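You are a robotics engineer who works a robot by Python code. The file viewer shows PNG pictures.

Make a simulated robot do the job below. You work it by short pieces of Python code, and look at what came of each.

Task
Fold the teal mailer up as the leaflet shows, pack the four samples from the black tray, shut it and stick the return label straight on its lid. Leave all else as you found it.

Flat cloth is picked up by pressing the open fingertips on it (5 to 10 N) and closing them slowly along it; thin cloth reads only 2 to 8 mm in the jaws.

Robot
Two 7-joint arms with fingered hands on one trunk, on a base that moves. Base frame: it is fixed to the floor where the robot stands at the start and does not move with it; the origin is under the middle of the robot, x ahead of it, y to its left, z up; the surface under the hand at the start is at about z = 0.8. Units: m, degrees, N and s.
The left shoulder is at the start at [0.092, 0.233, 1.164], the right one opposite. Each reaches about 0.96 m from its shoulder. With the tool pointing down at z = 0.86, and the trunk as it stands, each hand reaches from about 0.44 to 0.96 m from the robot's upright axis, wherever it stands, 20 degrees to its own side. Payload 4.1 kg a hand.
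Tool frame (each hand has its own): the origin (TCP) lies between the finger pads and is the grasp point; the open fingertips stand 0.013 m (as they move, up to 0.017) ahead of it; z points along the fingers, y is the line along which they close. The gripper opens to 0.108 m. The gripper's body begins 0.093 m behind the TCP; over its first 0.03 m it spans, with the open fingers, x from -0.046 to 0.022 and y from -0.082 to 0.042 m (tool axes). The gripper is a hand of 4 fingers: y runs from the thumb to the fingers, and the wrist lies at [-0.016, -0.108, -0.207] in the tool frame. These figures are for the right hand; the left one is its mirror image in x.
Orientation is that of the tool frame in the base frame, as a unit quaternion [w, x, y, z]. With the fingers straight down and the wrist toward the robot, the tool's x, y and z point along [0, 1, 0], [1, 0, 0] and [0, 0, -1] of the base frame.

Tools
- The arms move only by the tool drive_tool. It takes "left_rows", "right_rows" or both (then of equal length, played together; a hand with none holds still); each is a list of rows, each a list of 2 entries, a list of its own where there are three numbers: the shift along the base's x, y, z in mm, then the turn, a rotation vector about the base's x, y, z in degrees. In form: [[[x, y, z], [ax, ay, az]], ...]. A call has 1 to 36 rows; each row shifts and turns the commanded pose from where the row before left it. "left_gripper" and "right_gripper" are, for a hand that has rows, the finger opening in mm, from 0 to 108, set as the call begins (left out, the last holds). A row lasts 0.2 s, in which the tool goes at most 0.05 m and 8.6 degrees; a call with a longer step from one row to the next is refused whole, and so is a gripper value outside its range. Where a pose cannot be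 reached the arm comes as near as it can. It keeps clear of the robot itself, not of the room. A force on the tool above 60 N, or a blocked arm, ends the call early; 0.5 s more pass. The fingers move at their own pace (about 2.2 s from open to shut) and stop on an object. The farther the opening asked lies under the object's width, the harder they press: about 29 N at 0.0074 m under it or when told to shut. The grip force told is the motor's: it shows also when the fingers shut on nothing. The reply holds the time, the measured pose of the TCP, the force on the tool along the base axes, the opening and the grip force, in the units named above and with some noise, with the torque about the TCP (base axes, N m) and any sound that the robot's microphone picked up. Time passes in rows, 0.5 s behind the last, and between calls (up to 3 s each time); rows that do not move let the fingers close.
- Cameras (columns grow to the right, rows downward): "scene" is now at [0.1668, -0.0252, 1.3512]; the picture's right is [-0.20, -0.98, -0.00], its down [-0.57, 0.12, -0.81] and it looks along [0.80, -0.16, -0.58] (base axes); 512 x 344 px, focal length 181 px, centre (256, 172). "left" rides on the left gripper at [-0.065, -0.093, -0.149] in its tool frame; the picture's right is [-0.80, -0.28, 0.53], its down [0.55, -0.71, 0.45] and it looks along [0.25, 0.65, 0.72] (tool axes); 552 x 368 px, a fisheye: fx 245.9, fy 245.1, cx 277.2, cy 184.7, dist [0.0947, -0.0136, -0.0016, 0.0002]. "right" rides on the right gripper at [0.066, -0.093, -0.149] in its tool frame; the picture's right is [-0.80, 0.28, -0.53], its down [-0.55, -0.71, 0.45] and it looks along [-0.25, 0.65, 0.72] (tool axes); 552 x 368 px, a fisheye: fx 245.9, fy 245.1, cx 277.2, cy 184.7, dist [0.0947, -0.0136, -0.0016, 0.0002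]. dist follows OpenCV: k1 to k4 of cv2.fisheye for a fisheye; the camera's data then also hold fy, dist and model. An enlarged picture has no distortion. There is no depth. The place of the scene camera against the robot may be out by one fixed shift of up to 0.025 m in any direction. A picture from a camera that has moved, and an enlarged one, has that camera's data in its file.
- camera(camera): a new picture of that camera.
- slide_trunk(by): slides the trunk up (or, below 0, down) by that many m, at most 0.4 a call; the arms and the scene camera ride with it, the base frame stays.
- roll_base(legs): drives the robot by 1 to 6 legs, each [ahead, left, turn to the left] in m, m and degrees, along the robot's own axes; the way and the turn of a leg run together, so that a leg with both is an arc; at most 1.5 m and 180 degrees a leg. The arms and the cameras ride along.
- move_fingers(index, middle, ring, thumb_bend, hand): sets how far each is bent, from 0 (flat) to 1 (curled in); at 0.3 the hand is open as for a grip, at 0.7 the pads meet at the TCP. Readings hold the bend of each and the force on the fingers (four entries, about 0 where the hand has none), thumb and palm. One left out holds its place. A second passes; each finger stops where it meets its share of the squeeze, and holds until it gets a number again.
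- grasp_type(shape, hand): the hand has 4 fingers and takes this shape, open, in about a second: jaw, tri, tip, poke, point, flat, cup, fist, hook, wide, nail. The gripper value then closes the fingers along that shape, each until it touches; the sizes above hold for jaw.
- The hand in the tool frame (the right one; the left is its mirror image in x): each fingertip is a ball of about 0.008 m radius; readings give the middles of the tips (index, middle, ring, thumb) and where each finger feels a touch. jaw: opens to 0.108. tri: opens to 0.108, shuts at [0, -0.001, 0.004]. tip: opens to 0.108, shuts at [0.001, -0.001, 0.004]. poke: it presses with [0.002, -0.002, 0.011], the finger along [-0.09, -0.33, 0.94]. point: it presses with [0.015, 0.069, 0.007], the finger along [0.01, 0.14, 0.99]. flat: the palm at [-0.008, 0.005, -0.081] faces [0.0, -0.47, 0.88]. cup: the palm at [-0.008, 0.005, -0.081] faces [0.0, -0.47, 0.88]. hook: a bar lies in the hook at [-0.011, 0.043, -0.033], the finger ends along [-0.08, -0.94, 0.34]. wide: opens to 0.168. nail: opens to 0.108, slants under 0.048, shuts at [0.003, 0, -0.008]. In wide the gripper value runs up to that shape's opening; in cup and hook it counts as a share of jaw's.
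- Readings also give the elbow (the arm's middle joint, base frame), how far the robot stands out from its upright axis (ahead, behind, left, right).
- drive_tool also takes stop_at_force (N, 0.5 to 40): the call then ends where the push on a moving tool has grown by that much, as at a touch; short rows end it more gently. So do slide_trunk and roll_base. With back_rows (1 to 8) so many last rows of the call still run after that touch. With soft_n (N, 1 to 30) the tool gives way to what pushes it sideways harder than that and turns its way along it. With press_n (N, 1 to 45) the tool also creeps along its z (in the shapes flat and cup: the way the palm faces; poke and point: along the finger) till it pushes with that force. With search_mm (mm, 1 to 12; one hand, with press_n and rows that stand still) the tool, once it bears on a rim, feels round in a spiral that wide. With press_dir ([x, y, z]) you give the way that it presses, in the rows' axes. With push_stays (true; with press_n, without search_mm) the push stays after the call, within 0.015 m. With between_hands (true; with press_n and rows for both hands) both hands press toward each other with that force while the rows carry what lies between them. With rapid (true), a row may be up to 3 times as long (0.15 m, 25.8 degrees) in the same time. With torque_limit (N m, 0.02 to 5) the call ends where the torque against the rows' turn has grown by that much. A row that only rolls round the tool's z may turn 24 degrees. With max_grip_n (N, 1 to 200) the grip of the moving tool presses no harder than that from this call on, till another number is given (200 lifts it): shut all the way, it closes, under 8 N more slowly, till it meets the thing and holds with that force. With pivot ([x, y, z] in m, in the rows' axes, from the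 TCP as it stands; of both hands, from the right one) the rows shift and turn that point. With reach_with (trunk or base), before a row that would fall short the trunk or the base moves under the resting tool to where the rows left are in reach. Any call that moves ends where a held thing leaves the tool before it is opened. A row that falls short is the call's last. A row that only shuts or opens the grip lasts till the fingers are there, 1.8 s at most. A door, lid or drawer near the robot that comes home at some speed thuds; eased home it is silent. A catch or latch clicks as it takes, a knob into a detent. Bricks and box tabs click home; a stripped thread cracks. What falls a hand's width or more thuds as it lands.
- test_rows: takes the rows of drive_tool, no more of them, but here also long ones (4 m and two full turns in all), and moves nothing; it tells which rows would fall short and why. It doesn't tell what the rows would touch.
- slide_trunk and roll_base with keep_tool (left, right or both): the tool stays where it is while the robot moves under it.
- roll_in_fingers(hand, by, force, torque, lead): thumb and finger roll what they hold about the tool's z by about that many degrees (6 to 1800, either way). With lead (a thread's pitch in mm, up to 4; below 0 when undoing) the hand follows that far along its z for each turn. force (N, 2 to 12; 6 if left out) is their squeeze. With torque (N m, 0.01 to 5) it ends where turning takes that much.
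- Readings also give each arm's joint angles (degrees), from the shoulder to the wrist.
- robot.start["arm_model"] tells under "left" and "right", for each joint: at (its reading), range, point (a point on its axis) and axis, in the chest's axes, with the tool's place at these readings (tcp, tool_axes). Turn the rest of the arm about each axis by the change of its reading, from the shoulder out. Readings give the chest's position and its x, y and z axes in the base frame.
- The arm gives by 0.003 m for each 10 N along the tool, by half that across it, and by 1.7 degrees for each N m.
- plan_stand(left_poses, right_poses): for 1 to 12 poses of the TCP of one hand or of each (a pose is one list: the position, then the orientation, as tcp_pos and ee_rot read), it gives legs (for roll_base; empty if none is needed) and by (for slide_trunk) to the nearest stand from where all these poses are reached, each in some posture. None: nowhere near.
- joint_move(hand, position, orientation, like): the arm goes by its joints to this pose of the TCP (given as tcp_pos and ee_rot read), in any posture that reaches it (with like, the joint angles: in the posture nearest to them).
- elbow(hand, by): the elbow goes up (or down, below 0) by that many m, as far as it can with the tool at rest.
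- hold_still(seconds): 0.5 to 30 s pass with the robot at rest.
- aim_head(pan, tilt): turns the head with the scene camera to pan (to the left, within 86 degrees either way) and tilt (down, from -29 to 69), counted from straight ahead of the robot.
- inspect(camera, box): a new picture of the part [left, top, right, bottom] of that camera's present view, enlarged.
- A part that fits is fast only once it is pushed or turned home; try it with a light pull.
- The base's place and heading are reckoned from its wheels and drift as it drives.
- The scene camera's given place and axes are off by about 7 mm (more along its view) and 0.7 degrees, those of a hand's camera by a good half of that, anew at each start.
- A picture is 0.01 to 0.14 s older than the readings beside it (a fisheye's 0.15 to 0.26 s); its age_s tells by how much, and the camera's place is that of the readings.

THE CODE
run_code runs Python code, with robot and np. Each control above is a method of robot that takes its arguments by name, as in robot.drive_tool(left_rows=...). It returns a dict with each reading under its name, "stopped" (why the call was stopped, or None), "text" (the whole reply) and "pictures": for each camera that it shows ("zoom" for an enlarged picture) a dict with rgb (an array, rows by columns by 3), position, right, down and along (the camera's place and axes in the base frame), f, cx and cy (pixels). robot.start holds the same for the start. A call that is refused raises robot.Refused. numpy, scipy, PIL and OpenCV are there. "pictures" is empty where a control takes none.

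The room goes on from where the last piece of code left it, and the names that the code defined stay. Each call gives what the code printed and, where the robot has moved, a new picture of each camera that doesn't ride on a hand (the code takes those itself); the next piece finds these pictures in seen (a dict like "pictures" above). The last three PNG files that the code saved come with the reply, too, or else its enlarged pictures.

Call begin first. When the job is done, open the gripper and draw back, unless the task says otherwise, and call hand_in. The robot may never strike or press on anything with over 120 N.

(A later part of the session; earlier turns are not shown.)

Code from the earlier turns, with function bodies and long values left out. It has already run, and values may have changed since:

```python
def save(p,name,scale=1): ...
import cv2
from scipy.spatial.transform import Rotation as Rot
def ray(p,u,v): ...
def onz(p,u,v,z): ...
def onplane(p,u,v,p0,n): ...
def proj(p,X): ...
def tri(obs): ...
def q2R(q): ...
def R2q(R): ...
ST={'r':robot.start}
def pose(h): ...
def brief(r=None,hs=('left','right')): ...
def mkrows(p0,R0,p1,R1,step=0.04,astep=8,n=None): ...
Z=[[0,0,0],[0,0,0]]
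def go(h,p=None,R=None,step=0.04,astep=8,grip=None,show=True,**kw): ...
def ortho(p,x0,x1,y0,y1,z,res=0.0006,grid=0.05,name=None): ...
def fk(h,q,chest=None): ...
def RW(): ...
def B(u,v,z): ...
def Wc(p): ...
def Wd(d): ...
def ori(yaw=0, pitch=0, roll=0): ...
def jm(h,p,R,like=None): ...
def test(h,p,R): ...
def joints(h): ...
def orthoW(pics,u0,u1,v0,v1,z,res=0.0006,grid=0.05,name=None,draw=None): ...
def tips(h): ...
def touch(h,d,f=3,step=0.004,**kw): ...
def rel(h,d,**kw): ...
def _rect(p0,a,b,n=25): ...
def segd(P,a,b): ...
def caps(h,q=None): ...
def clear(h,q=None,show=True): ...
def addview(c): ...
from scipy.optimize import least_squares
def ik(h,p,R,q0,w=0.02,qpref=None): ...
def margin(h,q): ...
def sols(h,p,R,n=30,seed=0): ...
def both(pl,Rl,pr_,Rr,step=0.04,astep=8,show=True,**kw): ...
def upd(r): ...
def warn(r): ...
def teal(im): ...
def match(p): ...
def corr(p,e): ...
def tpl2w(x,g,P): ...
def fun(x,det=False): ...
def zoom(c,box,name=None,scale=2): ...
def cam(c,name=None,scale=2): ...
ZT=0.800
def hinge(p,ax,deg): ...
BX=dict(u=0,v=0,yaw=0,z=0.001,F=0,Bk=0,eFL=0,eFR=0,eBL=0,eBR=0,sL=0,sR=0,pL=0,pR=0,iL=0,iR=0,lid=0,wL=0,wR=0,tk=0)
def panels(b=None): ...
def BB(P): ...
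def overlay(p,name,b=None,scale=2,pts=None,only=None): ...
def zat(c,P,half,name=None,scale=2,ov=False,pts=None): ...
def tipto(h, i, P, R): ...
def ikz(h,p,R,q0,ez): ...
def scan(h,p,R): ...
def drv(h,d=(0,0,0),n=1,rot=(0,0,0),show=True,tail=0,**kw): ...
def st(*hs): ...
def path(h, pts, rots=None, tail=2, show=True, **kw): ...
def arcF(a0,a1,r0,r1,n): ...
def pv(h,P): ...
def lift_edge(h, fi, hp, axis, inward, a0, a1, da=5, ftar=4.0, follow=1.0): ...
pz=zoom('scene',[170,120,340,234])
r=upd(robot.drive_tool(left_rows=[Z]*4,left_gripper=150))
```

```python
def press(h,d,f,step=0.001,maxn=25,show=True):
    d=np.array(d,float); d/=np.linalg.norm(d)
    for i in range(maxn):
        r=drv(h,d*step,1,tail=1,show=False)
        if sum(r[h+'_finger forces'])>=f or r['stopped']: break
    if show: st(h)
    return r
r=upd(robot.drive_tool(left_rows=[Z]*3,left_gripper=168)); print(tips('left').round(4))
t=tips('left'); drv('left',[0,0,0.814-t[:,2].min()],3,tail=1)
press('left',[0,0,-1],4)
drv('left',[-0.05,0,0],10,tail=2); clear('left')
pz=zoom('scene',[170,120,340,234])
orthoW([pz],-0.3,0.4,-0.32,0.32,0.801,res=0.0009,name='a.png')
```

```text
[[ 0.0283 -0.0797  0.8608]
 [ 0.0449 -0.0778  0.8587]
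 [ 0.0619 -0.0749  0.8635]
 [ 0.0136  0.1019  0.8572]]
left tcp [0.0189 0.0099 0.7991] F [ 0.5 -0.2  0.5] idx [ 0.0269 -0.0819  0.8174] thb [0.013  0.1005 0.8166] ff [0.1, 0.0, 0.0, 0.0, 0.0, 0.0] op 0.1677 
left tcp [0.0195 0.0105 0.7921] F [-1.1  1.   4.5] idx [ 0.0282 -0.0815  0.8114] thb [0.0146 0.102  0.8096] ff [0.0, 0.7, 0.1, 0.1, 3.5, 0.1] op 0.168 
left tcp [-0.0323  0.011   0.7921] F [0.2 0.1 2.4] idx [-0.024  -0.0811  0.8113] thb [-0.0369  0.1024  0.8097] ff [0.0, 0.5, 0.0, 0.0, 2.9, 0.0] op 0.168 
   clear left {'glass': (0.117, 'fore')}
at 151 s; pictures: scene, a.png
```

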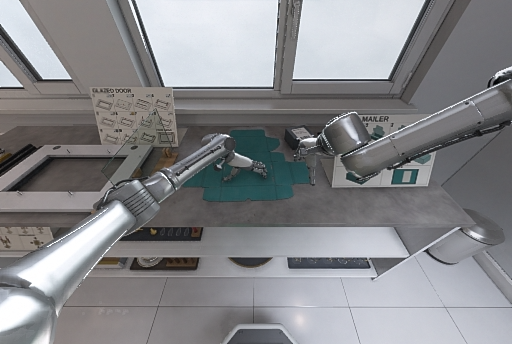

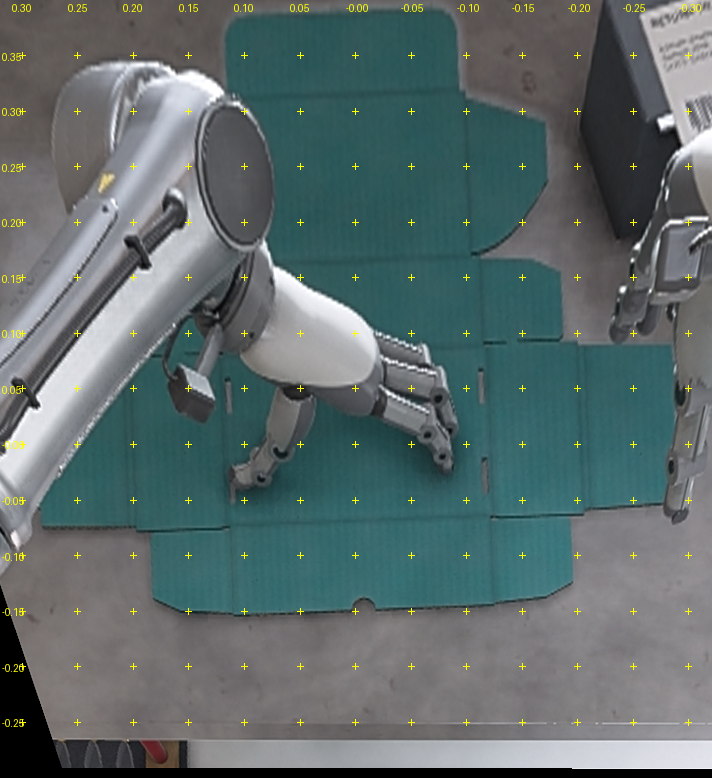

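```python
from scipy.spatial import cKDTree
FREE={'F':[1],'eFL':[1,2,3],'eFR':[1,2,3],'eBL':[1,2,3],'eBR':[1,2,3],'iL':[0,1,2],'iR':[0,1,2],'wL':[1,2,3,4,5],'wR':[1,2,3,4,5],'tk':[0,1,2,3,4,5,6]}
def samples(b,edges,ds=0.006):
    P=panels(b); P0=panels(dict(BX,**{k:0 for k in BX})); out=[]
    for k,es in edges.items():
        for e in es:
            n=max(2,int(np.linalg.norm(P0[k][(e+1)%len(P0[k])]-P0[k][e])/ds)); out.append(np.linspace(P[k][e],P[k][(e+1)%len(P[k])],n))
    return np.vstack(out)
def tealcont(p,th=0.12):
    T=cv2.GaussianBlur(teal(p['rgb']),(0,0),0.7); T=cv2.resize(T,None,fx=2,fy=2,interpolation=cv2.INTER_CUBIC)
    cs,_=cv2.findContours((T>th).astype(np.uint8),cv2.RETR_LIST,cv2.CHAIN_APPROX_NONE)
    return (np.vstack([c[:,0] for c in cs if len(c)>60])+0.5)/2
def fitsil(pics,keys,edges=FREE,scales=(12,5,2),apply=True):
    trees=[cKDTree(tealcont(p)) for p in pics]; sc=np.array([0.001 if k in 'uvz' else 0.5 for k in keys])
    x=np.array([BX[k] for k in keys])/sc
    for fs in scales:
        def f(x):
            S=BB(samples(dict(BX,**dict(zip(keys,x*sc))),edges)); return np.concatenate([np.minimum(t.query(proj(p,S))[0],3*fs) for t,p in zip(trees,pics)])
        s=least_squares(f,x,loss='cauchy',f_scale=fs,diff_step=None,jac=lambda x:np.stack([(f(x+np.eye(len(x))[i]*0.7)-f(x-np.eye(len(x))[i]*0.7))/1.4 for i in range(len(x))],1)); x=s.x
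    o=dict(zip(keys,np.round(x*sc,4))); e=f(x); print({k:float(v) for k,v in o.items()},'inliers',round(np.mean(e<1.5),2))
    if apply: BX.update(o)
    return o
fitsil([pz],['u','v','yaw'])
def BP(u,v,z=0):  # box frame -> W
    return Rot.from_euler('z',BX['yaw'],degrees=True).apply([u,v,0])+np.array([BX['u'],BX['v'],ZT+z])
drv('left',[0,0,0.06],2)
upd(robot.grasp_type(shape='nail',hand='left')); upd(robot.grasp_type(shape='nail',hand='right'))
upd(robot.drive_tool(left_rows=[Z]*7,right_rows=[Z]*7,left_gripper=46,right_gripper=46))
Rl=ori(0,-10); scan('left',tipto('left',0,BP(0.095,0.215,0.01),Rl),Rl); print(); scan('right',tipto('right',0,BP(0.095,-0.215,0.01),Rl),Rl)
```

```text
{'u': 0.0081, 'v': -0.0006, 'yaw': 2.2401} inliers 0.7
left tcp [-0.0319  0.0114  0.849 ] F [ 0.1  0.1 -0.2] idx [-0.0235 -0.0806  0.869 ] thb [-0.0364  0.1029  0.8658] ff [0.0, 0.1, 0.1, 0.0, 0.0, 0.0] op 0.168 
1.02 [ 52.  13.  -7.  44.  15. -67.  10.] 0.5 [-0.345  0.212  1.036] clr 0.11
1.07 [ 60.   1.  37.  36. -19. -63.  -8.] 0.0 [-0.327  0.143  1.066] clr 0.11
1.12 [ 71.  -2.  81.  30. -54. -53. -18.] 0.0 [-0.306  0.119  1.116] clr 0.11
1.17 [  82.    2.  135.   28. -102.  -40.  -21.] 0.0 [-0.289  0.127  1.166] clr 0.11
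1.22 [  84.    4.  147.   29. -113.  -37.  -20.] 0.7 [-0.286  0.13   1.177] clr 0.11
1.27 [  84.    4.  147.   30. -113.  -36.  -21.] 1.6 [-0.286  0.128  1.179] clr 0.11
1.32 [  85.    4.  147.   30. -112.  -36.  -21.] 2.4 [-0.286  0.127  1.181] clr 0.11
1.37 [  85.    4.  147.   31. -112.  -36.  -22.] 3.2 [-0.286  0.125  1.182] clr 0.11

1.32 [  90.   15. -145.   48.  125.  -21.   47.] 2.6 [-0.274 -0.264  1.225] clr 0.091
1.37 [  90.   15. -145.   49.  124.  -20.   48.] 3.8 [-0.274 -0.264  1.228] clr 0.091
1.42 [  90.   15. -146.   50.  123.  -19.   49.] 4.9 [-0.274 -0.264  1.231] clr 0.091
1.47 [  91.   15. -147.   51.  123.  -18.   51.] 5.9 [-0.274 -0.263  1.234] clr 0.09
1.52 [  91.   15. -147.   52.  121.  -18.   53.] 6.8 [-0.273 -0.265  1.236] clr 0.09
1.57 [  91.   16. -147.   53.  119.  -17.   54.] 7.6 [-0.273 -0.266  1.238] clr 0.09
1.62 [  91.   16. -147.   53.  117.  -17.   56.] 8.4 [-0.273 -0.268  1.24 ] clr 0.09
1.67 [  92.   16. -147.   54.  116.  -16.   58.] 9.2 [-0.273 -0.269  1.241] clr 0.09
at 157 s; pictures: scene
```

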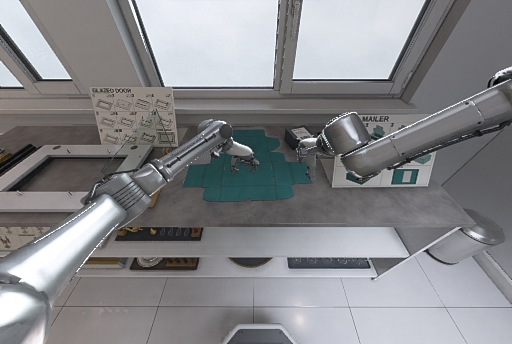

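```python
def safe(pl=None,Rl=None,pr_=None,Rr=None,chunk=0.06,achunk=20,minc=0.035,step=0.03,show=True,**kw):
    p0,R0=pose('left'); p1,R1=pose('right')
    useL=pl is not None or Rl is not None; useR=pr_ is not None or Rr is not None
    pl=p0 if pl is None else np.array(pl); Rl=R0 if Rl is None else Rl; pr_=p1 if pr_ is None else np.array(pr_); Rr=R1 if Rr is None else Rr
    a=mkrows(p0,R0,pl,Rl,step,8); b=mkrows(p1,R1,pr_,Rr,step,8); n=max(len(a),len(b))
    a=mkrows(p0,R0,pl,Rl,n=n); b=mkrows(p1,R1,pr_,Rr,n=n); i=0
    cm=lambda:min([clear(h,show=False) for h,u in (('left',useL),('right',useR)) if u])
    c=cm(); cmin=c
    while i<n:
        k=int(np.clip((c-0.02)/0.03,1,8)); arg={}
        if useL: arg['left_rows']=a[i:i+k]
        if useR: arg['right_rows']=b[i:i+k]
        r=upd(robot.drive_tool(**arg,**kw)); i+=k; c0=c; c=cm(); cmin=min(c,cmin)
        if r['stopped'] or 'out of reach' in r['text'] or (c<minc and c<c0-0.002): print('SAFE ABORT',r['stopped'],c); clear('left'); clear('right'); st(); raise RuntimeError('abort')
    if show:
        st(*[h for h,u in (('left',useL),('right',useR)) if u]); print('   min clearance',round(cmin,3))
    return r
def mv(h,p,R=None,**kw):
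    return safe(p,R,**kw) if h=='left' else safe(None,None,p,R,**kw)
safe(tipto('left',0,BP(0.097,0.215,0.05),Rl),Rl,tipto('right',0,BP(0.097,-0.215,0.05),Rl),Rl)
safe(tipto('left',0,BP(0.097,0.215,0.015),Rl),Rl,tipto('right',0,BP(0.097,-0.215,0.015),Rl),Rl)
press('left',[0,0,-1],1.5); press('right',[0,0,-1],1.5)
joints('left'); joints('right')
zat('left',BP(0.08,0.215),50,'a.png',1.3); zat('right',BP(0.08,-0.215),50,'b.png',1.3)
```

```text
left tcp [0.0671 0.2205 0.8482] F [0.3 0.  0. ] idx [0.0969 0.2195 0.8497] thb [0.0374 0.2224 0.8625] ff [0.0, 0.1, 0.0, 0.0, 0.1, 0.0] op 0.0454 
right tcp [ 0.0824 -0.2123  0.8478] F [ 0.3 -0.4 -0.4] idx [ 0.1134 -0.2108  0.8501] thb [ 0.053  -0.2139  0.8615] ff [0.1, 0.0, 0.0, 0.0, 0.1, 0.0] op 0.0453 
   min clearance 0.059
left tcp [0.0674 0.2173 0.8148] F [-0.4  0.1 -1.4] idx [0.0972 0.2166 0.8165] thb [0.0375 0.2189 0.8288] ff [0.0, 0.1, 0.1, 0.0, 0.1, 0.1] op 0.0454 
right tcp [ 0.0826 -0.2126  0.8125] F [0.1 0.7 0. ] idx [ 0.1135 -0.211   0.8147] thb [ 0.0532 -0.2142  0.8263] ff [0.0, 0.1, 0.1, 0.0, 0.0, 0.0] op 0.0453 
   min clearance 0.06
left tcp [0.0685 0.2163 0.8043] F [1.3 0.9 2.8] idx [0.1007 0.2166 0.8074] thb [0.0387 0.2179 0.8184] ff [2.7, 0.0, 0.0, 0.0, 0.0, 0.0] op 0.0475 
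right tcp [ 0.0821 -0.2129  0.8061] F [-0.6 -1.   2.5] idx [ 0.1131 -0.2114  0.8092] thb [ 0.0527 -0.2145  0.8198] ff [1.9, 0.0, 0.0, 0.0, 0.1, 0.1] op 0.0452 
   left q [53.1, 26.2, -42.0, 50.2, 40.6, -59.5, 27.5] elbow [-0.343  0.281  1.066] wrist [-0.007  0.233  1.03 ]
   right q [80.6, 23.0, -116.3, 48.6, 89.3, -32.6, 55.1] elbow [-0.279 -0.321  1.196] wrist [ 0.009 -0.229  1.032]
at 181 s; pictures: scene, a.png, b.png
```

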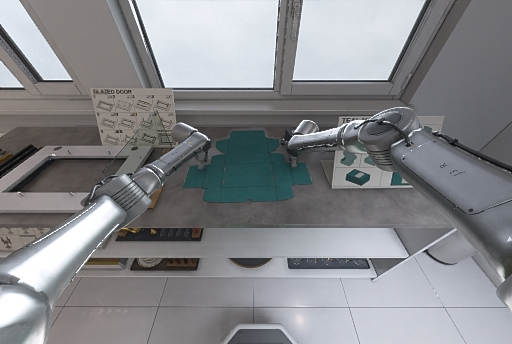

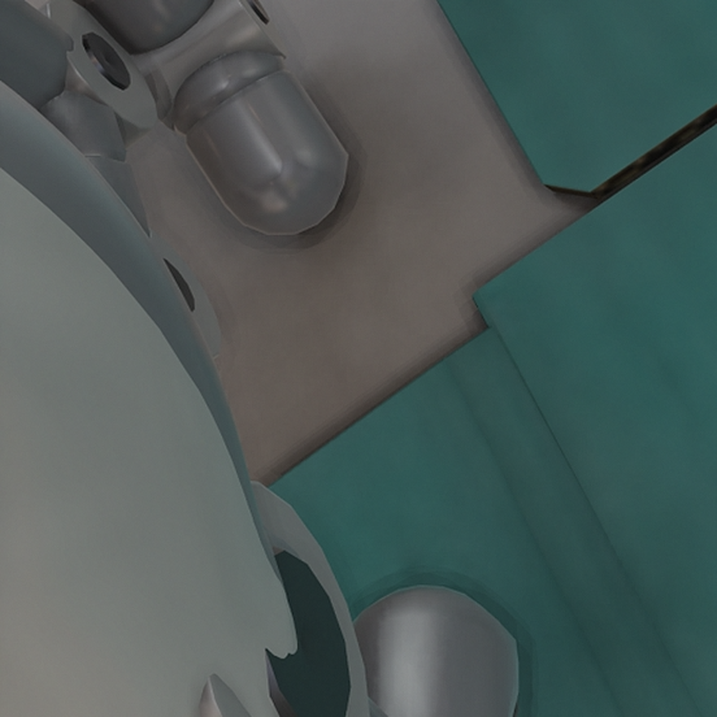

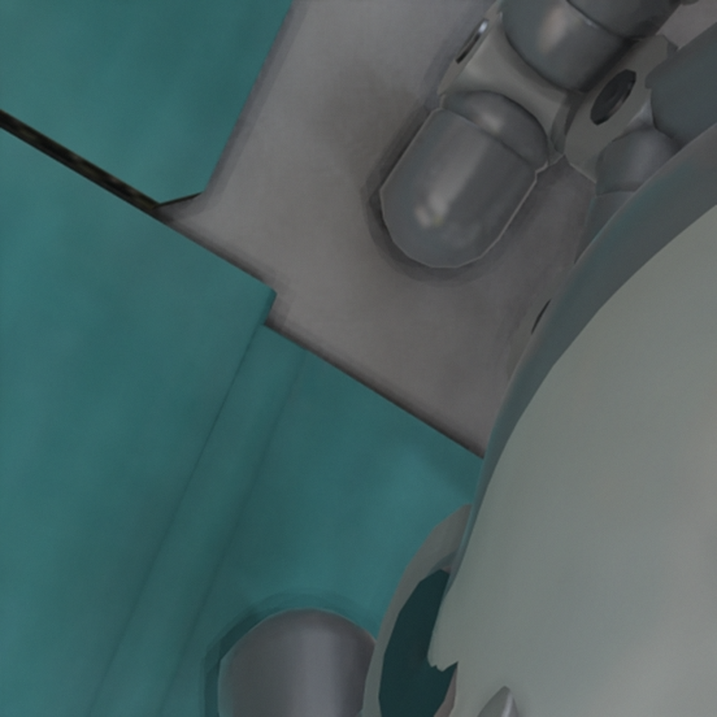

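```python
def drv2(dl,dr,n=1,rotl=(0,0,0),rotr=(0,0,0),tail=2,show=True,**kw):
    f=lambda d,ro:[[list(map(float,RW().apply(d)*1000/n)),list(map(float,RW().apply(ro)/n))]]*n+[Z]*tail
    r=upd(robot.drive_tool(left_rows=f(dl,rotl),right_rows=f(dr,rotr),**kw))
    if show: st()
    return r
drv2([-0.045,0,0],[-0.060,0,0],12); clear('left'); clear('right')
pz=zoom('scene',[170,120,340,234]); BX['u']-=0.03; BX['yaw']=0
fitsil([pz],['u','v','yaw']); overlay(pz,'a.png')
```

```text
left tcp [0.0248 0.2172 0.8062] F [0.9 0.4 2.7] idx [0.0556 0.2178 0.8086] thb [-0.0052  0.2188  0.8201] ff [2.8, 0.1, 0.0, 0.0, 0.0, 0.0] op 0.0466 
right tcp [ 0.0208 -0.2134  0.8048] F [-0.6 -0.8  1.1] idx [ 0.0517 -0.2124  0.8071] thb [-0.0086 -0.215   0.8185] ff [1.7, 0.0, 0.0, 0.0, 0.1, 0.0] op 0.0472 
   clear left {'glass': (0.059, 'fore'), 'leaflet2': (0.175, 'hand')}
   clear right {'leaflet': (0.093, 'wrist')}
{'u': -0.0247, 'v': 0.0039, 'yaw': -0.7322} inliers 0.95
at 185 s; pictures: scene, a.png
```

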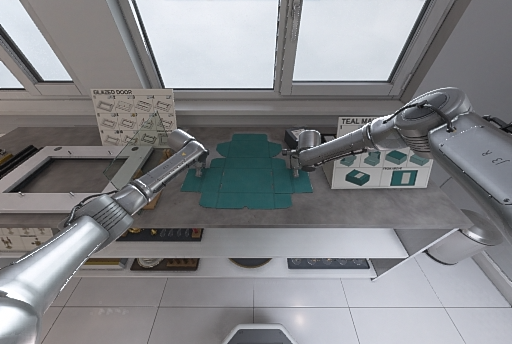

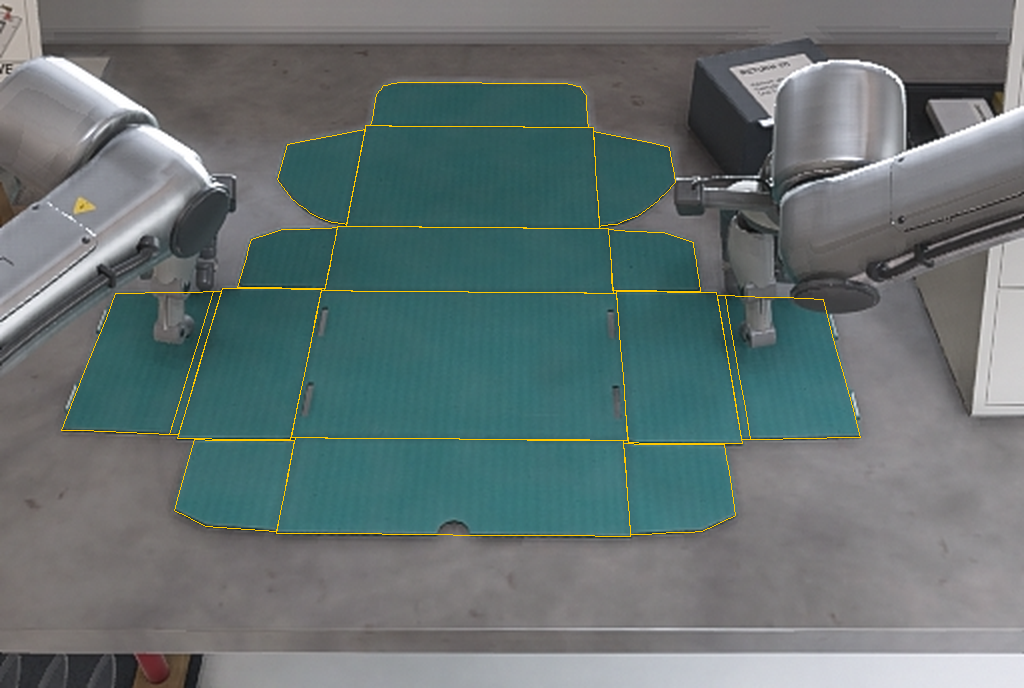

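```python
drv2([-0.013,0,0],[-0.008,0,0],4,show=False)
r=upd(robot.roll_base(legs=[[-0.12,0,0]],stop_at_force=12)); print(r['robot x, y, heading'],r['stopped']); st(); clear('left')
pz=zoom('scene',[170,120,340,234]); BX['u']-=0.13; BX['yaw']=0
fitsil([pz],['u','v','yaw']); overlay(pz,'a.png',scale=1.5)
```

```text
[-0.2502, -0.1654, -6.9] None
left tcp [-0.1101  0.217   0.8055] F [1.1 0.6 3.8] idx [-0.0796  0.2176  0.8086] thb [-0.1399  0.2177  0.8198] ff [3.3, 0.0, 0.1, 0.0, 0.1, 0.1] op 0.0467 
right tcp [-0.1052 -0.2131  0.8071] F [ 1.3 -0.2  2.4] idx [-0.0738 -0.213   0.8108] thb [-0.1346 -0.2148  0.8207] ff [3.4, 0.1, 0.0, 0.1, 0.1, 0.0] op 0.0469 
   clear left {'glass': (0.095, 'fore2')}
{'u': -0.155, 'v': 0.0022, 'yaw': 0.456} inliers 0.95
at 190 s; pictures: scene, a.png
```

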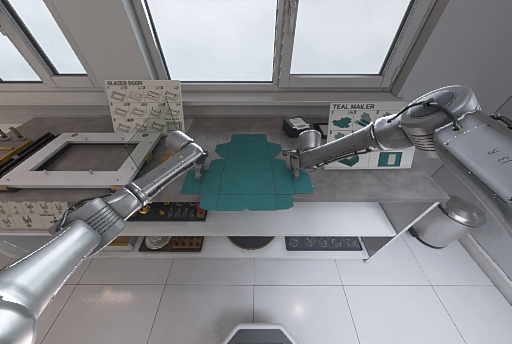

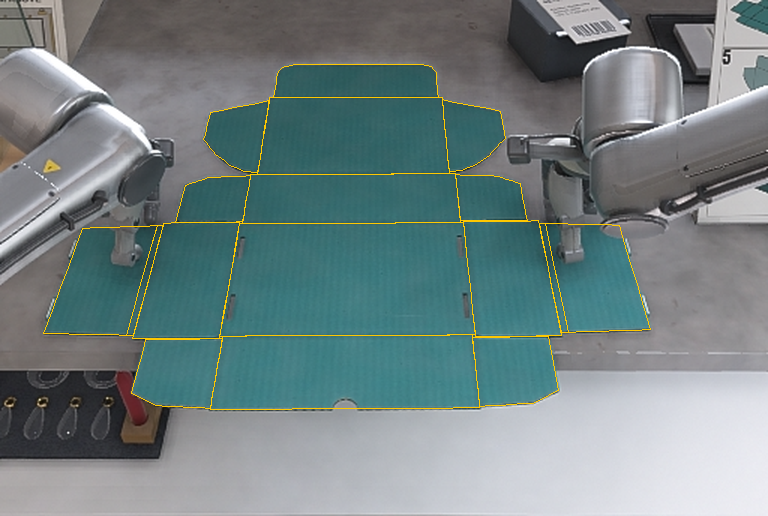

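```python
drv2([-0.045,0,0],[-0.048,0,0],10,show=False)
drv2([0.012,0,0.06],[0.012,0,0.06],4,show=False); clear('left')
pz=zoom('scene',[170,130,340,244]); BX['u']-=0.046; BX['yaw']=0
fitsil([pz],['u','v','yaw'])
upd(robot.grasp_type(shape='jaw',hand='left'))
upd(robot.drive_tool(left_rows=[Z]*5,left_gripper=50))
upd(robot.move_fingers(index=0.93,hand='right'))
def hold(h,P,R,f=6):
    t=np.array([R.apply(x) for x in ST['r'][h+'_fingertips']]); zmin=t[:,2].min()
    mv(h,BB([P[0],P[1],0.8145-zmin]),R,show=False); press(h,[0,0,-1],f)
Rr=ori(0,10)
safe(BB(BP(0.03,0.06,0.07)),ori(-70,-1.5),tipto('right',3,BP(-0.19,-0.06,0.06),Rr),Rr)
hold('left',BP(0.03,0.06),ori(-70,-1.5))
mv('right',tipto('right',3,BP(-0.19,-0.06,-0.012),Rr),Rr); joints('right')
overlay(cam('left'),'a.png',scale=1.5,pts=tips('right')); overlay(cam('right'),'b.png',scale=1.5)
```

```text
clear left {'glass': (0.1, 'fore2')}
{'u': -0.2016, 'v': 0.0032, 'yaw': 0.07} inliers 0.97
left tcp [-0.1694  0.0638  0.8698] F [-0.9  0.8 -0.5] idx [-0.1656  0.0305  0.8651] thb [-0.1775  0.0961  0.8678] ff [0.0, 0.0, 0.0, 0.0, 0.1, 0.0] op 0.0511 
right tcp [-0.3586 -0.0544  0.8574] F [0.5 0.2 0.8] idx [-0.3815 -0.0505  0.903 ] thb [-0.3906 -0.0565  0.8607] ff [0.1, 0.0, 0.0, 0.0, 0.0, 0.1] op 0.0287 
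   min clearance 0.1
left tcp [-0.1728  0.0628  0.8165] F [-0.5 -0.6  7.8] idx [-0.1697  0.0295  0.8107] thb [-0.1809  0.0952  0.8141] ff [5.4, 2.2, 0.0, 0.1, 0.1, 0.0] op 0.0489 
right tcp [-0.3597 -0.0552  0.7837] F [ 0.8  0.9 -0.2] idx [-0.3822 -0.051   0.8295] thb [-0.3917 -0.0573  0.7873] ff [0.0, 0.1, 0.1, 0.0, 0.1, 0.1] op 0.0287 
   min clearance 0.388
   right q [73.9, 24.0, -121.6, 114.7, 11.8, -85.8, 137.8] elbow [-0.413 -0.341  1.15 ] wrist [-0.504 -0.069  0.97 ]
at 210 s; pictures: scene, a.png, b.png
```

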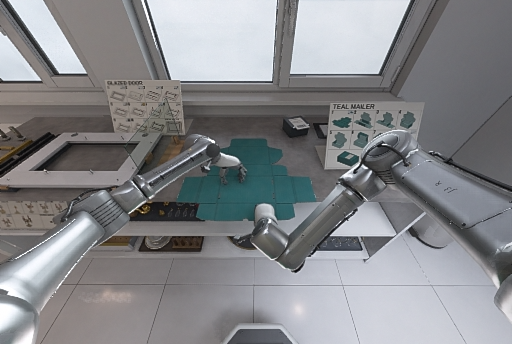

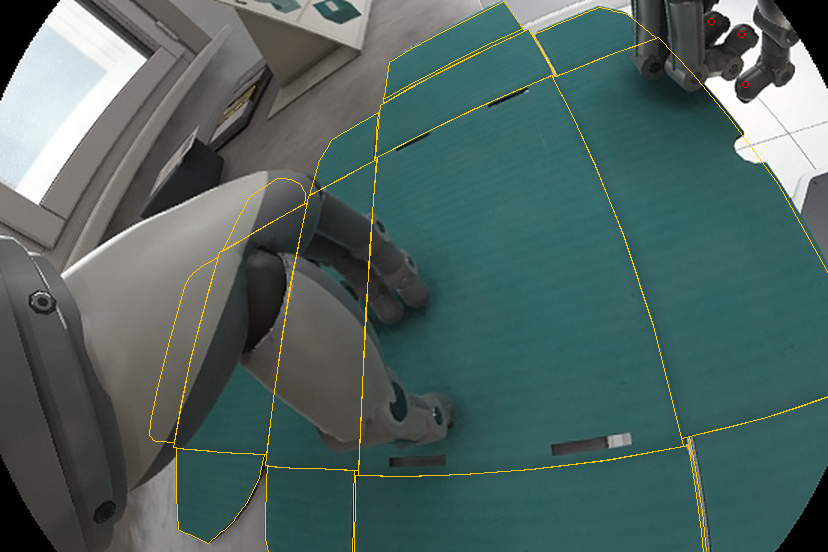

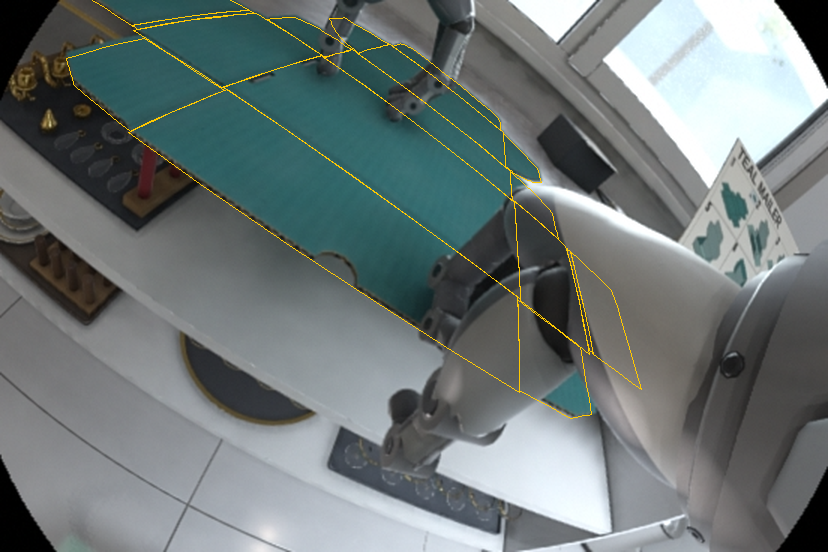

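```python
def tipmove(h,i,P,n=None,step=0.008,tail=1,show=False,**kw):
    d=np.array(P)-tips(h)[i]; n=n or max(1,int(np.ceil(np.linalg.norm(d)/step))); return drv(h,d,n,tail=tail,show=show,**kw)
def fpt(th,s=0.071,v=-0.06,off=0.009):
    a=np.radians(th); return BP(-0.076-s*np.cos(a)-off*np.sin(a),v,0.001+s*np.sin(a)-off*np.cos(a))
tipmove('right',3,fpt(0,0.095)-[0,0,0.002]); tipmove('right',3,fpt(0)-[0,0,0.002],show=True)
for a in range(0,90,15):
    path('right',[fpt(x) for x in np.linspace(a,a+15,4)],tail=2,show=False); r=ST['r']; print(a+15,r['right_finger forces'],Wd(r['right_contact_force']).round(1),r['left_finger forces'])
BX['F']=90
overlay(cam('left'),'a.png',scale=1.5,pts=tips('right'))
path('right',[fpt(x) for x in np.linspace(90,40,9)],tail=3)
p1=cam('left'); overlay(p1,'b.png',scale=1.5,pts=tips('right'))
```

```text
right tcp [-0.3166 -0.0555  0.7847] F [-0.5 -0.5 -0.6] idx [-0.3392 -0.0511  0.8304] thb [-0.3498 -0.0573  0.7886] ff [0.0, 0.0, 0.1, 0.0, 0.7, 0.1] op 0.0289 
15 [0.0, 0.0, 0.0, 0.0, 1.9, 0.0] [ 0.3 -0.5 -1.8] [7.6, 0.6, 0.0, 0.1, 0.1, 0.0]
30 [0.0, 0.0, 0.0, 0.0, 3.3, 0.0] [-1.9  0.5 -3.2] [11.7, 0.1, 0.0, 0.1, 0.3, 0.0]
45 [0.0, 0.0, 0.1, 0.1, 4.5, 0.0] [-2.6 -0.5 -4.1] [9.1, 0.1, 0.1, 0.1, 5.3, 0.0]
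60 [0.0, 0.0, 0.0, 0.0, 5.0, 0.1] [-5.9 -1.9 -2.8] [11.9, 0.0, 0.0, 0.1, 1.1, 0.1]
75 [0.0, 0.0, 0.0, 0.1, 4.5, 0.1] [-3.8 -2.3 -1.8] [8.4, 0.0, 0.1, 0.0, 1.7, 0.0]
90 [0.1, 0.0, 0.0, 0.1, 3.9, 0.0] [-3.5 -1.1 -1.1] [8.6, 0.0, 0.0, 0.0, 0.1, 0.1]
right tcp [-0.3074 -0.0562  0.8341] F [0.7 0.4 0.3] idx [-0.3301 -0.0519  0.8798] thb [-0.3407 -0.0575  0.8375] ff [0.0, 0.0, 0.0, 0.1, 0.1, 0.0] op 0.0285
at 222 s; pictures: scene, a.png, b.png
```

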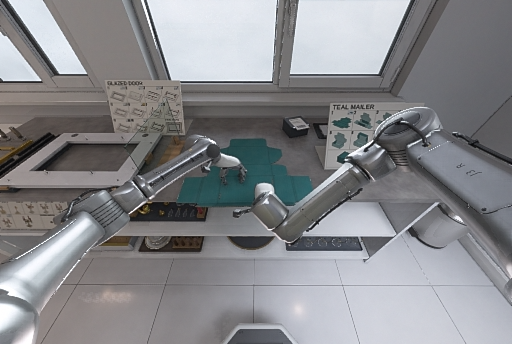

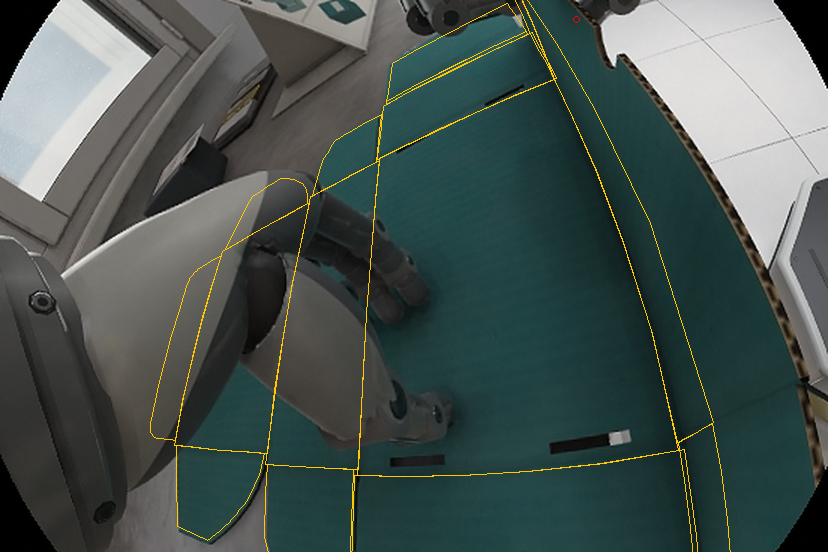

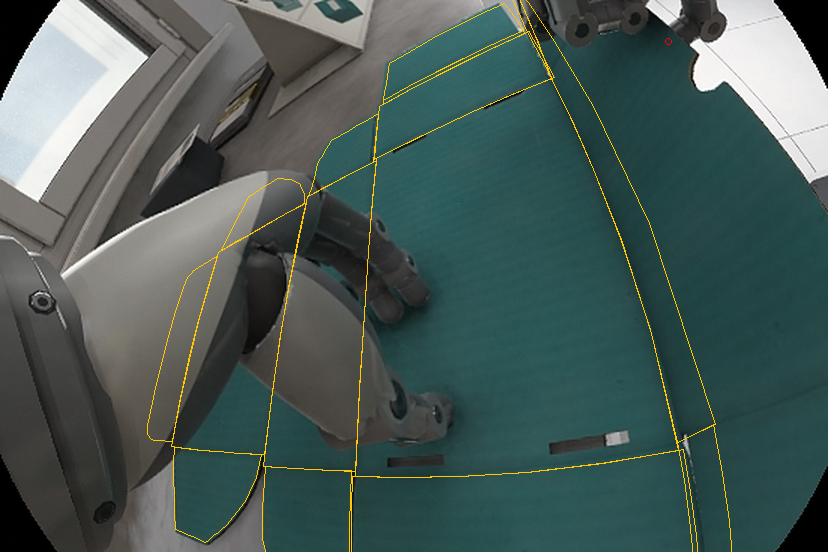

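```python
def sweep(pics,key,rng,edges,apply=True):
    trees=[cKDTree(tealcont(p)) for p in pics]; sc=[]
    for a in rng:
        S=BB(samples(dict(BX,**{key:a}),edges)); sc.append(np.mean(np.concatenate([np.minimum(t.query(proj(p,S))[0],5) for t,p in zip(trees,pics)])))
    i=int(np.argmin(sc)); print(key,rng[i],'score',round(sc[i],2))
    if apply: BX[key]=float(rng[i])
    return rng[i]
EF={'F':[1],'eFL':[1,2,3]}
pr=cam('right'); pz=zoom('scene',[170,130,340,244])
sweep([p1],'F',np.arange(20,100,1.),EF); sweep([pr],'F',np.arange(20,100,1.),EF)
overlay(pr,'a.png',scale=1.5); overlay(pz,'b.png',scale=1.5)
```

```text
F 23.0 score 3.38
F 48.0 score 2.38
at 222 s; pictures: a.png, b.png
```

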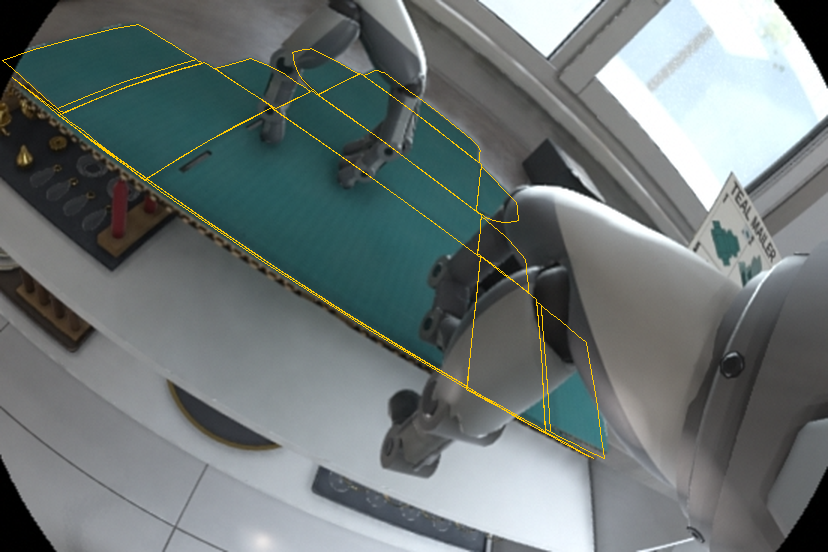

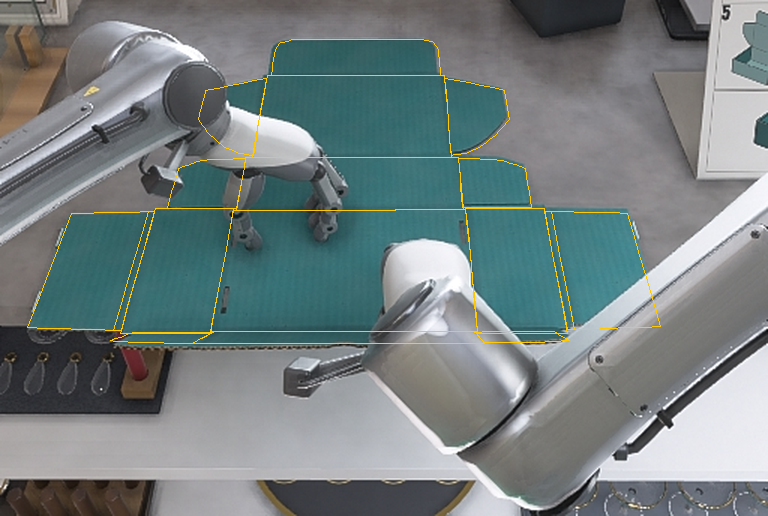

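```python
press('left',[0,0,-1],12)
tipmove('right',3,fpt(45,0.069))
prev=45
for a in [75,90,105,120,135]:
    path('right',[fpt(x,0.069) for x in np.linspace(prev,a,5)],tail=2,show=False); prev=a; r=ST['r']; print(a,r['right_finger forces'],Wd(r['right_contact_force']).round(1),r['left_finger forces'],tips('right')[3].round(4))
BX['F']=127
p0=cam('left'); overlay(p0,'a.png',scale=1.5,pts=tips('right'))
path('right',[fpt(x,0.069) for x in np.linspace(135,65,12)],tail=3)
BX['F']=90
p1=cam('left'); overlay(p1,'b.png',scale=1.5,pts=tips('right'))
pz=zoom('scene',[170,130,340,244]); overlay(pz,'c.png',scale=1.5)
```

```text
left tcp [-0.1712  0.0624  0.8153] F [-1.  -0.2 12.3] idx [-0.169   0.0295  0.8098] thb [-0.1799  0.0954  0.8124] ff [6.9, 5.5, 0.0, 0.0, 0.0, 0.1] op 0.0488 
75 [0.1, 0.0, 0.1, 0.0, 2.7, 0.1] [-2.6  0.9 -2.1] [7.2, 4.8, 0.0, 0.1, 0.0, 0.0] [-0.3027 -0.0591  0.8642]
90 [0.1, 0.0, 0.0, 0.1, 3.4, 0.1] [-3.7  0.1 -1.2] [6.6, 5.5, 0.0, 0.1, 0.0, 0.0] [-0.288  -0.0567  0.8675]
105 [0.0, 0.0, 0.0, 0.1, 3.2, 0.0] [-2.6 -0.7 -1. ] [4.0, 7.7, 0.0, 0.0, 0.0, 0.0] [-0.2708 -0.0569  0.8675]
120 [0.0, 0.0, 0.0, 0.1, 3.9, 0.0] [-4.4 -0.8  0.7] [4.5, 7.7, 0.1, 0.0, 0.0, 0.0] [-0.2538 -0.0562  0.864 ]
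135 [0.0, 0.1, 0.1, 0.0, 4.6, 0.1] [-4.4 -0.4  1.5] [6.2, 4.9, 0.0, 0.0, 0.0, 0.1] [-0.2382 -0.0576  0.8578]
right tcp [-0.2799 -0.0544  0.8569] F [0.2 0.5 0.2] idx [-0.3025 -0.0502  0.9027] thb [-0.312  -0.0559  0.8607] ff [0.1, 0.1, 0.0, 0.1, 0.1, 0.0] op 0.0284
at 235 s; pictures: scene, a.png, b.png, c.png
```

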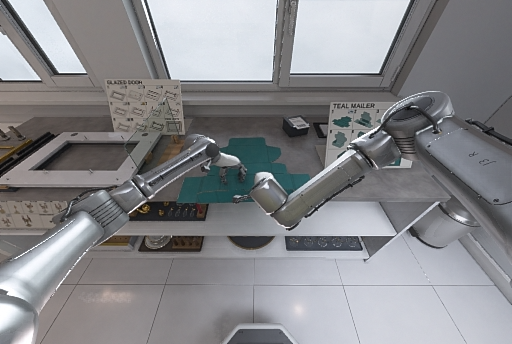

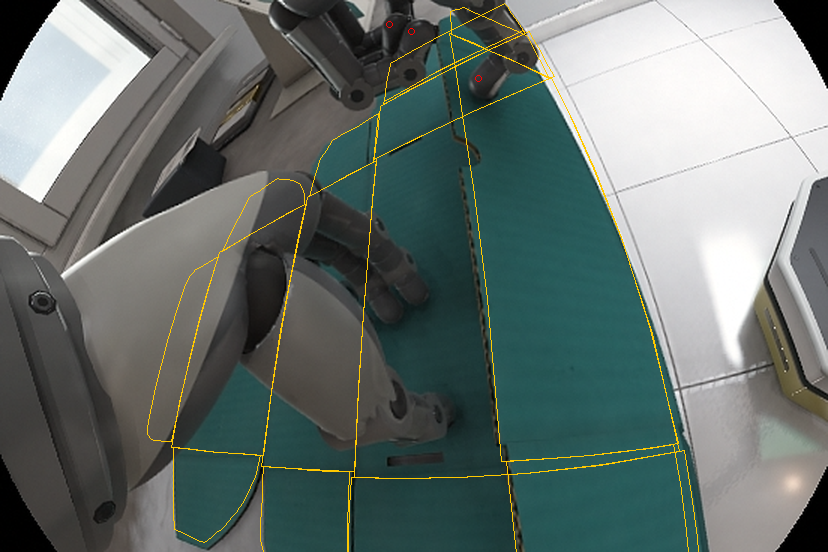

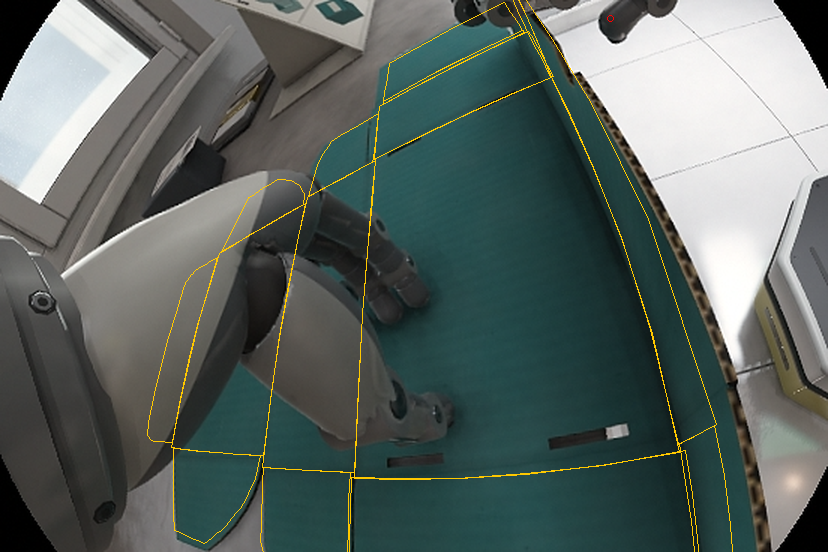

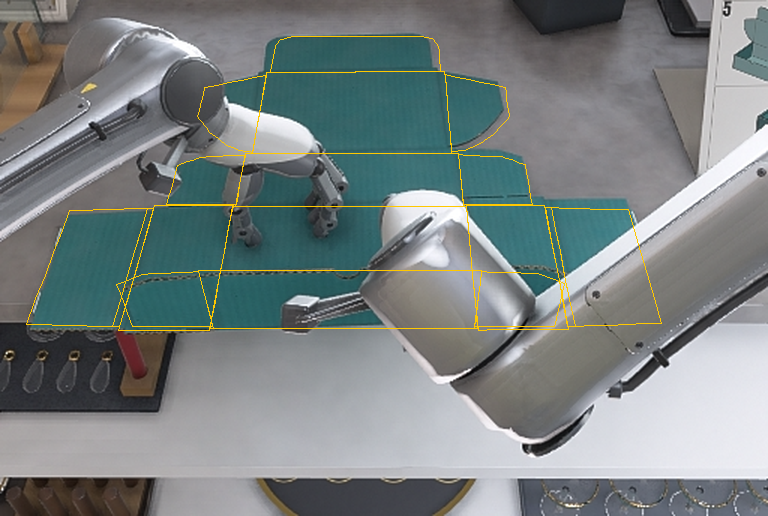

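```python
def tealcont(p,th=0.12):
    rgb=cv2.resize(p['rgb'],None,fx=2,fy=2,interpolation=cv2.INTER_CUBIC)
    T=cv2.GaussianBlur(teal(rgb),(0,0),1.2); m=(T>th).astype(np.uint8)
    cs,_=cv2.findContours(m,cv2.RETR_LIST,cv2.CHAIN_APPROX_NONE)
    P=[c[:,0] for c in cs if len(c)>30]
    g=cv2.GaussianBlur(np.log(rgb[...,1].astype(np.float32)+10),(0,0),1.6); g=np.clip((g-2.3)*80,0,255).astype(np.uint8)
    e=cv2.Canny(g,10,22)>0; e&=cv2.erode(m,np.ones((7,7),np.uint8))>0
    P.append(np.argwhere(e)[:,::-1])
    return (np.vstack(P)+0.5)/2
FL={k:FREE[k] for k in ['eBL','eBR','iL','iR','wL','wR','tk']}
fitsil([pz],['u','v','yaw'],FL)
sweep([pz],'F',np.arange(70,110,0.5),{'F':[1],'eFL':[2,3],'eFR':[2,3]}); sweep([p1],'F',np.arange(70,110,0.5),{'F':[1],'eFL':[2,3]})
overlay(pz,'c.png',scale=1.5)
```

```text
{'u': -0.1971, 'v': 0.0008, 'yaw': 2.1887} inliers 0.73
F 88.5 score 2.35
F 95.0 score 2.1
at 235 s; pictures: c.png
```

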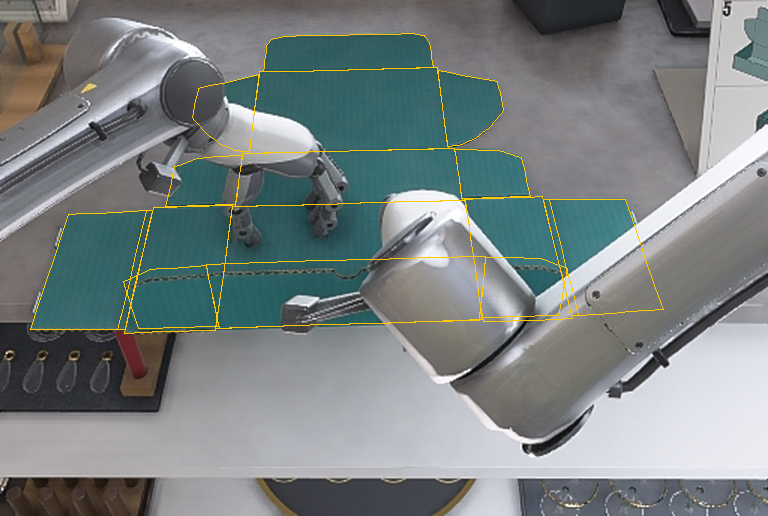

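```python
BX['F']=88
drv('right',[-0.03,0,0.03],2,show=False)
mv('right',B(-0.33,-0.30,1.02),ori(10))
drv('left',[0,0,0.11],4,show=False)
yw=BX['yaw']
mv('left',BB(BP(-0.077,0.0,0.125)),ori(yw)); joints('left')
mv('left',BB(BP(-0.077,0.0,0.05)),ori(yw))
overlay(cam('right'),'a.png',scale=1.5,pts=tips('left'))
r=upd(robot.drive_tool(left_rows=[Z]*8,left_gripper=0,max_grip_n=15)); st('left'); print(r['left_gripper_force'])
overlay(cam('right'),'b.png',scale=1.5,pts=tips('left'))
```

```text
right tcp [-0.3295 -0.3008  1.0212] F [ 0.7 -0.2  0.4] idx [-0.3443 -0.2996  1.0702] thb [-0.3596 -0.3078  1.0304] ff [0.0, 0.1, 0.0, 0.0, 0.0, 0.1] op 0.0284 
   min clearance 0.309
left tcp [-0.2746 -0.0021  0.9243] F [ 0.4 -0.3 -0.2] idx [-0.2412 -0.0099  0.9191] thb [-0.3086 -0.      0.9211] ff [0.1, 0.0, 0.1, 0.0, 0.0, 0.0] op 0.0496 
   min clearance 0.136
   left q [38.9, 22.4, -49.5, 116.1, 12.3, -102.5, 65.4] elbow [-0.532  0.276  0.979] wrist [-0.386  0.011  1.134]
left tcp [-2.720e-01 -4.000e-04  8.495e-01] F [-0.5 -0.4 -0.9] idx [-0.2386 -0.0079  0.8442] thb [-0.306   0.0015  0.8464] ff [0.0, 0.1, 0.1, 0.0, 0.1, 0.0] op 0.0496 
   min clearance 0.271
left tcp [-2.720e-01 -5.000e-04  8.498e-01] F [ 0.4  0.2 -0.1] idx [-0.2686 -0.0084  0.8466] thb [-0.2834 -0.0027  0.8473] ff [7.1, 2.8, 3.6, 0.0, 13.3, 0.0] op 0.0 
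15.3
at 250 s; pictures: scene, a.png, b.png
```

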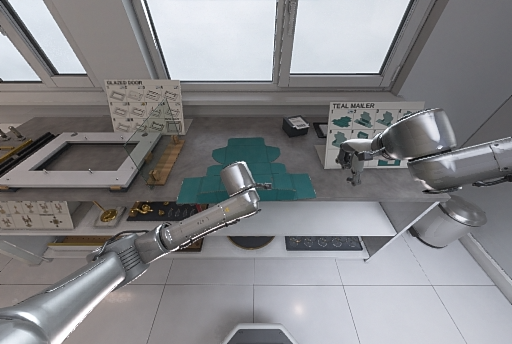

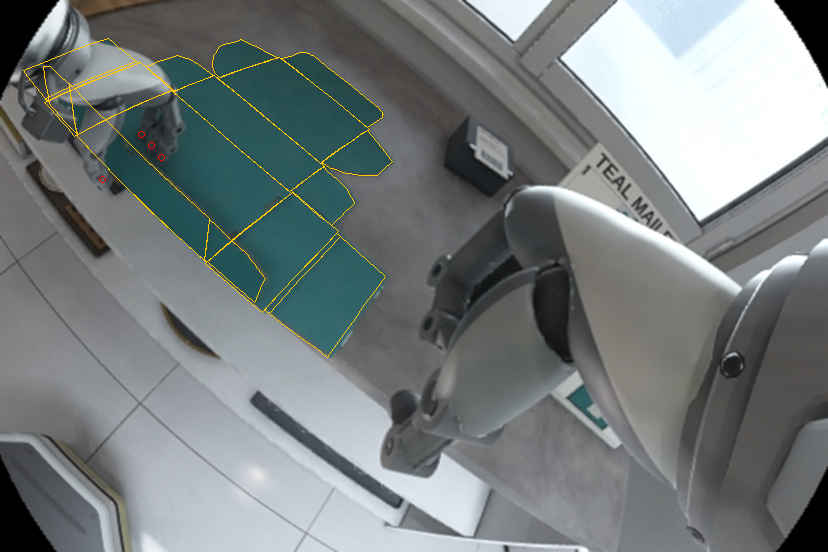

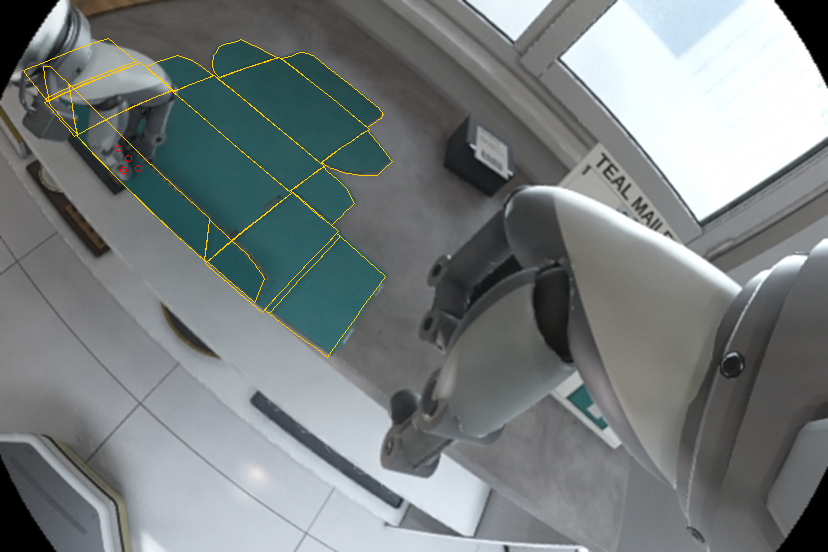

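```python
upd(robot.elbow(hand='left',by=0.2)); joints('left'); clear('left')
def carry(h,du,dv,dyaw,dz=0):
    n=max(1,int(np.ceil(max(abs(dyaw)/3,np.hypot(du,dv)/0.012))))
    r=drv(h,[du,dv,dz],n,rot=[0,0,dyaw],tail=1,pivot=pv(h,BP(0,0,0)),show=False)
    BX['u']+=du; BX['v']+=dv; BX['yaw']+=dyaw; st(h); clear(h); return r
carry('left',0.02,0.025,-30)
pz=zoom('scene',[160,110,340,231]); fitsil([pz],['u','v','yaw'],FL); overlay(pz,'a.png',scale=1.5)
carry('left',0.01,0.02,-30)
pz=zoom('scene',[160,120,350,248]); fitsil([pz],['u','v','yaw'],FL); overlay(pz,'b.png',scale=1.5); joints('left')
```

```text
left q [66.2, 39.4, -94.1, 113.9, 25.5, -77.3, 106.3] elbow [-0.448  0.333  1.145] wrist [-0.385  0.01   1.057]
   clear left {'glass': (0.185, 'fore')}
left tcp [-0.2438  0.0602  0.8487] F [-0.1 -0.4 -0.5] idx [-0.2442  0.0518  0.8438] thb [-0.2548  0.064   0.8462] ff [10.0, 2.1, 1.0, 0.0, 12.8, 0.0] op 0.0 
   clear left {'glass': (0.168, 'fore')}
{'u': -0.1734, 'v': 0.0365, 'yaw': -17.472} inliers 0.8
left tcp [-0.214   0.1131  0.8495] F [ 1.2 -0.1 -0.7] idx [-0.2192  0.1057  0.8445] thb [-0.2216  0.1219  0.847 ] ff [10.7, 1.3, 0.5, 0.0, 12.8, 0.0] op 0.0 
   clear left {'glass': (0.119, 'fore2')}
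{'u': -0.1608, 'v': 0.0613, 'yaw': -44.0705} inliers 0.89
   left q [88.0, 52.1, -126.8, 97.9, 48.0, -0.6, 45.3] elbow [-0.452  0.377  1.292] wrist [-0.26   0.215  1.059]
at 258 s; pictures: scene, a.png, b.png
```

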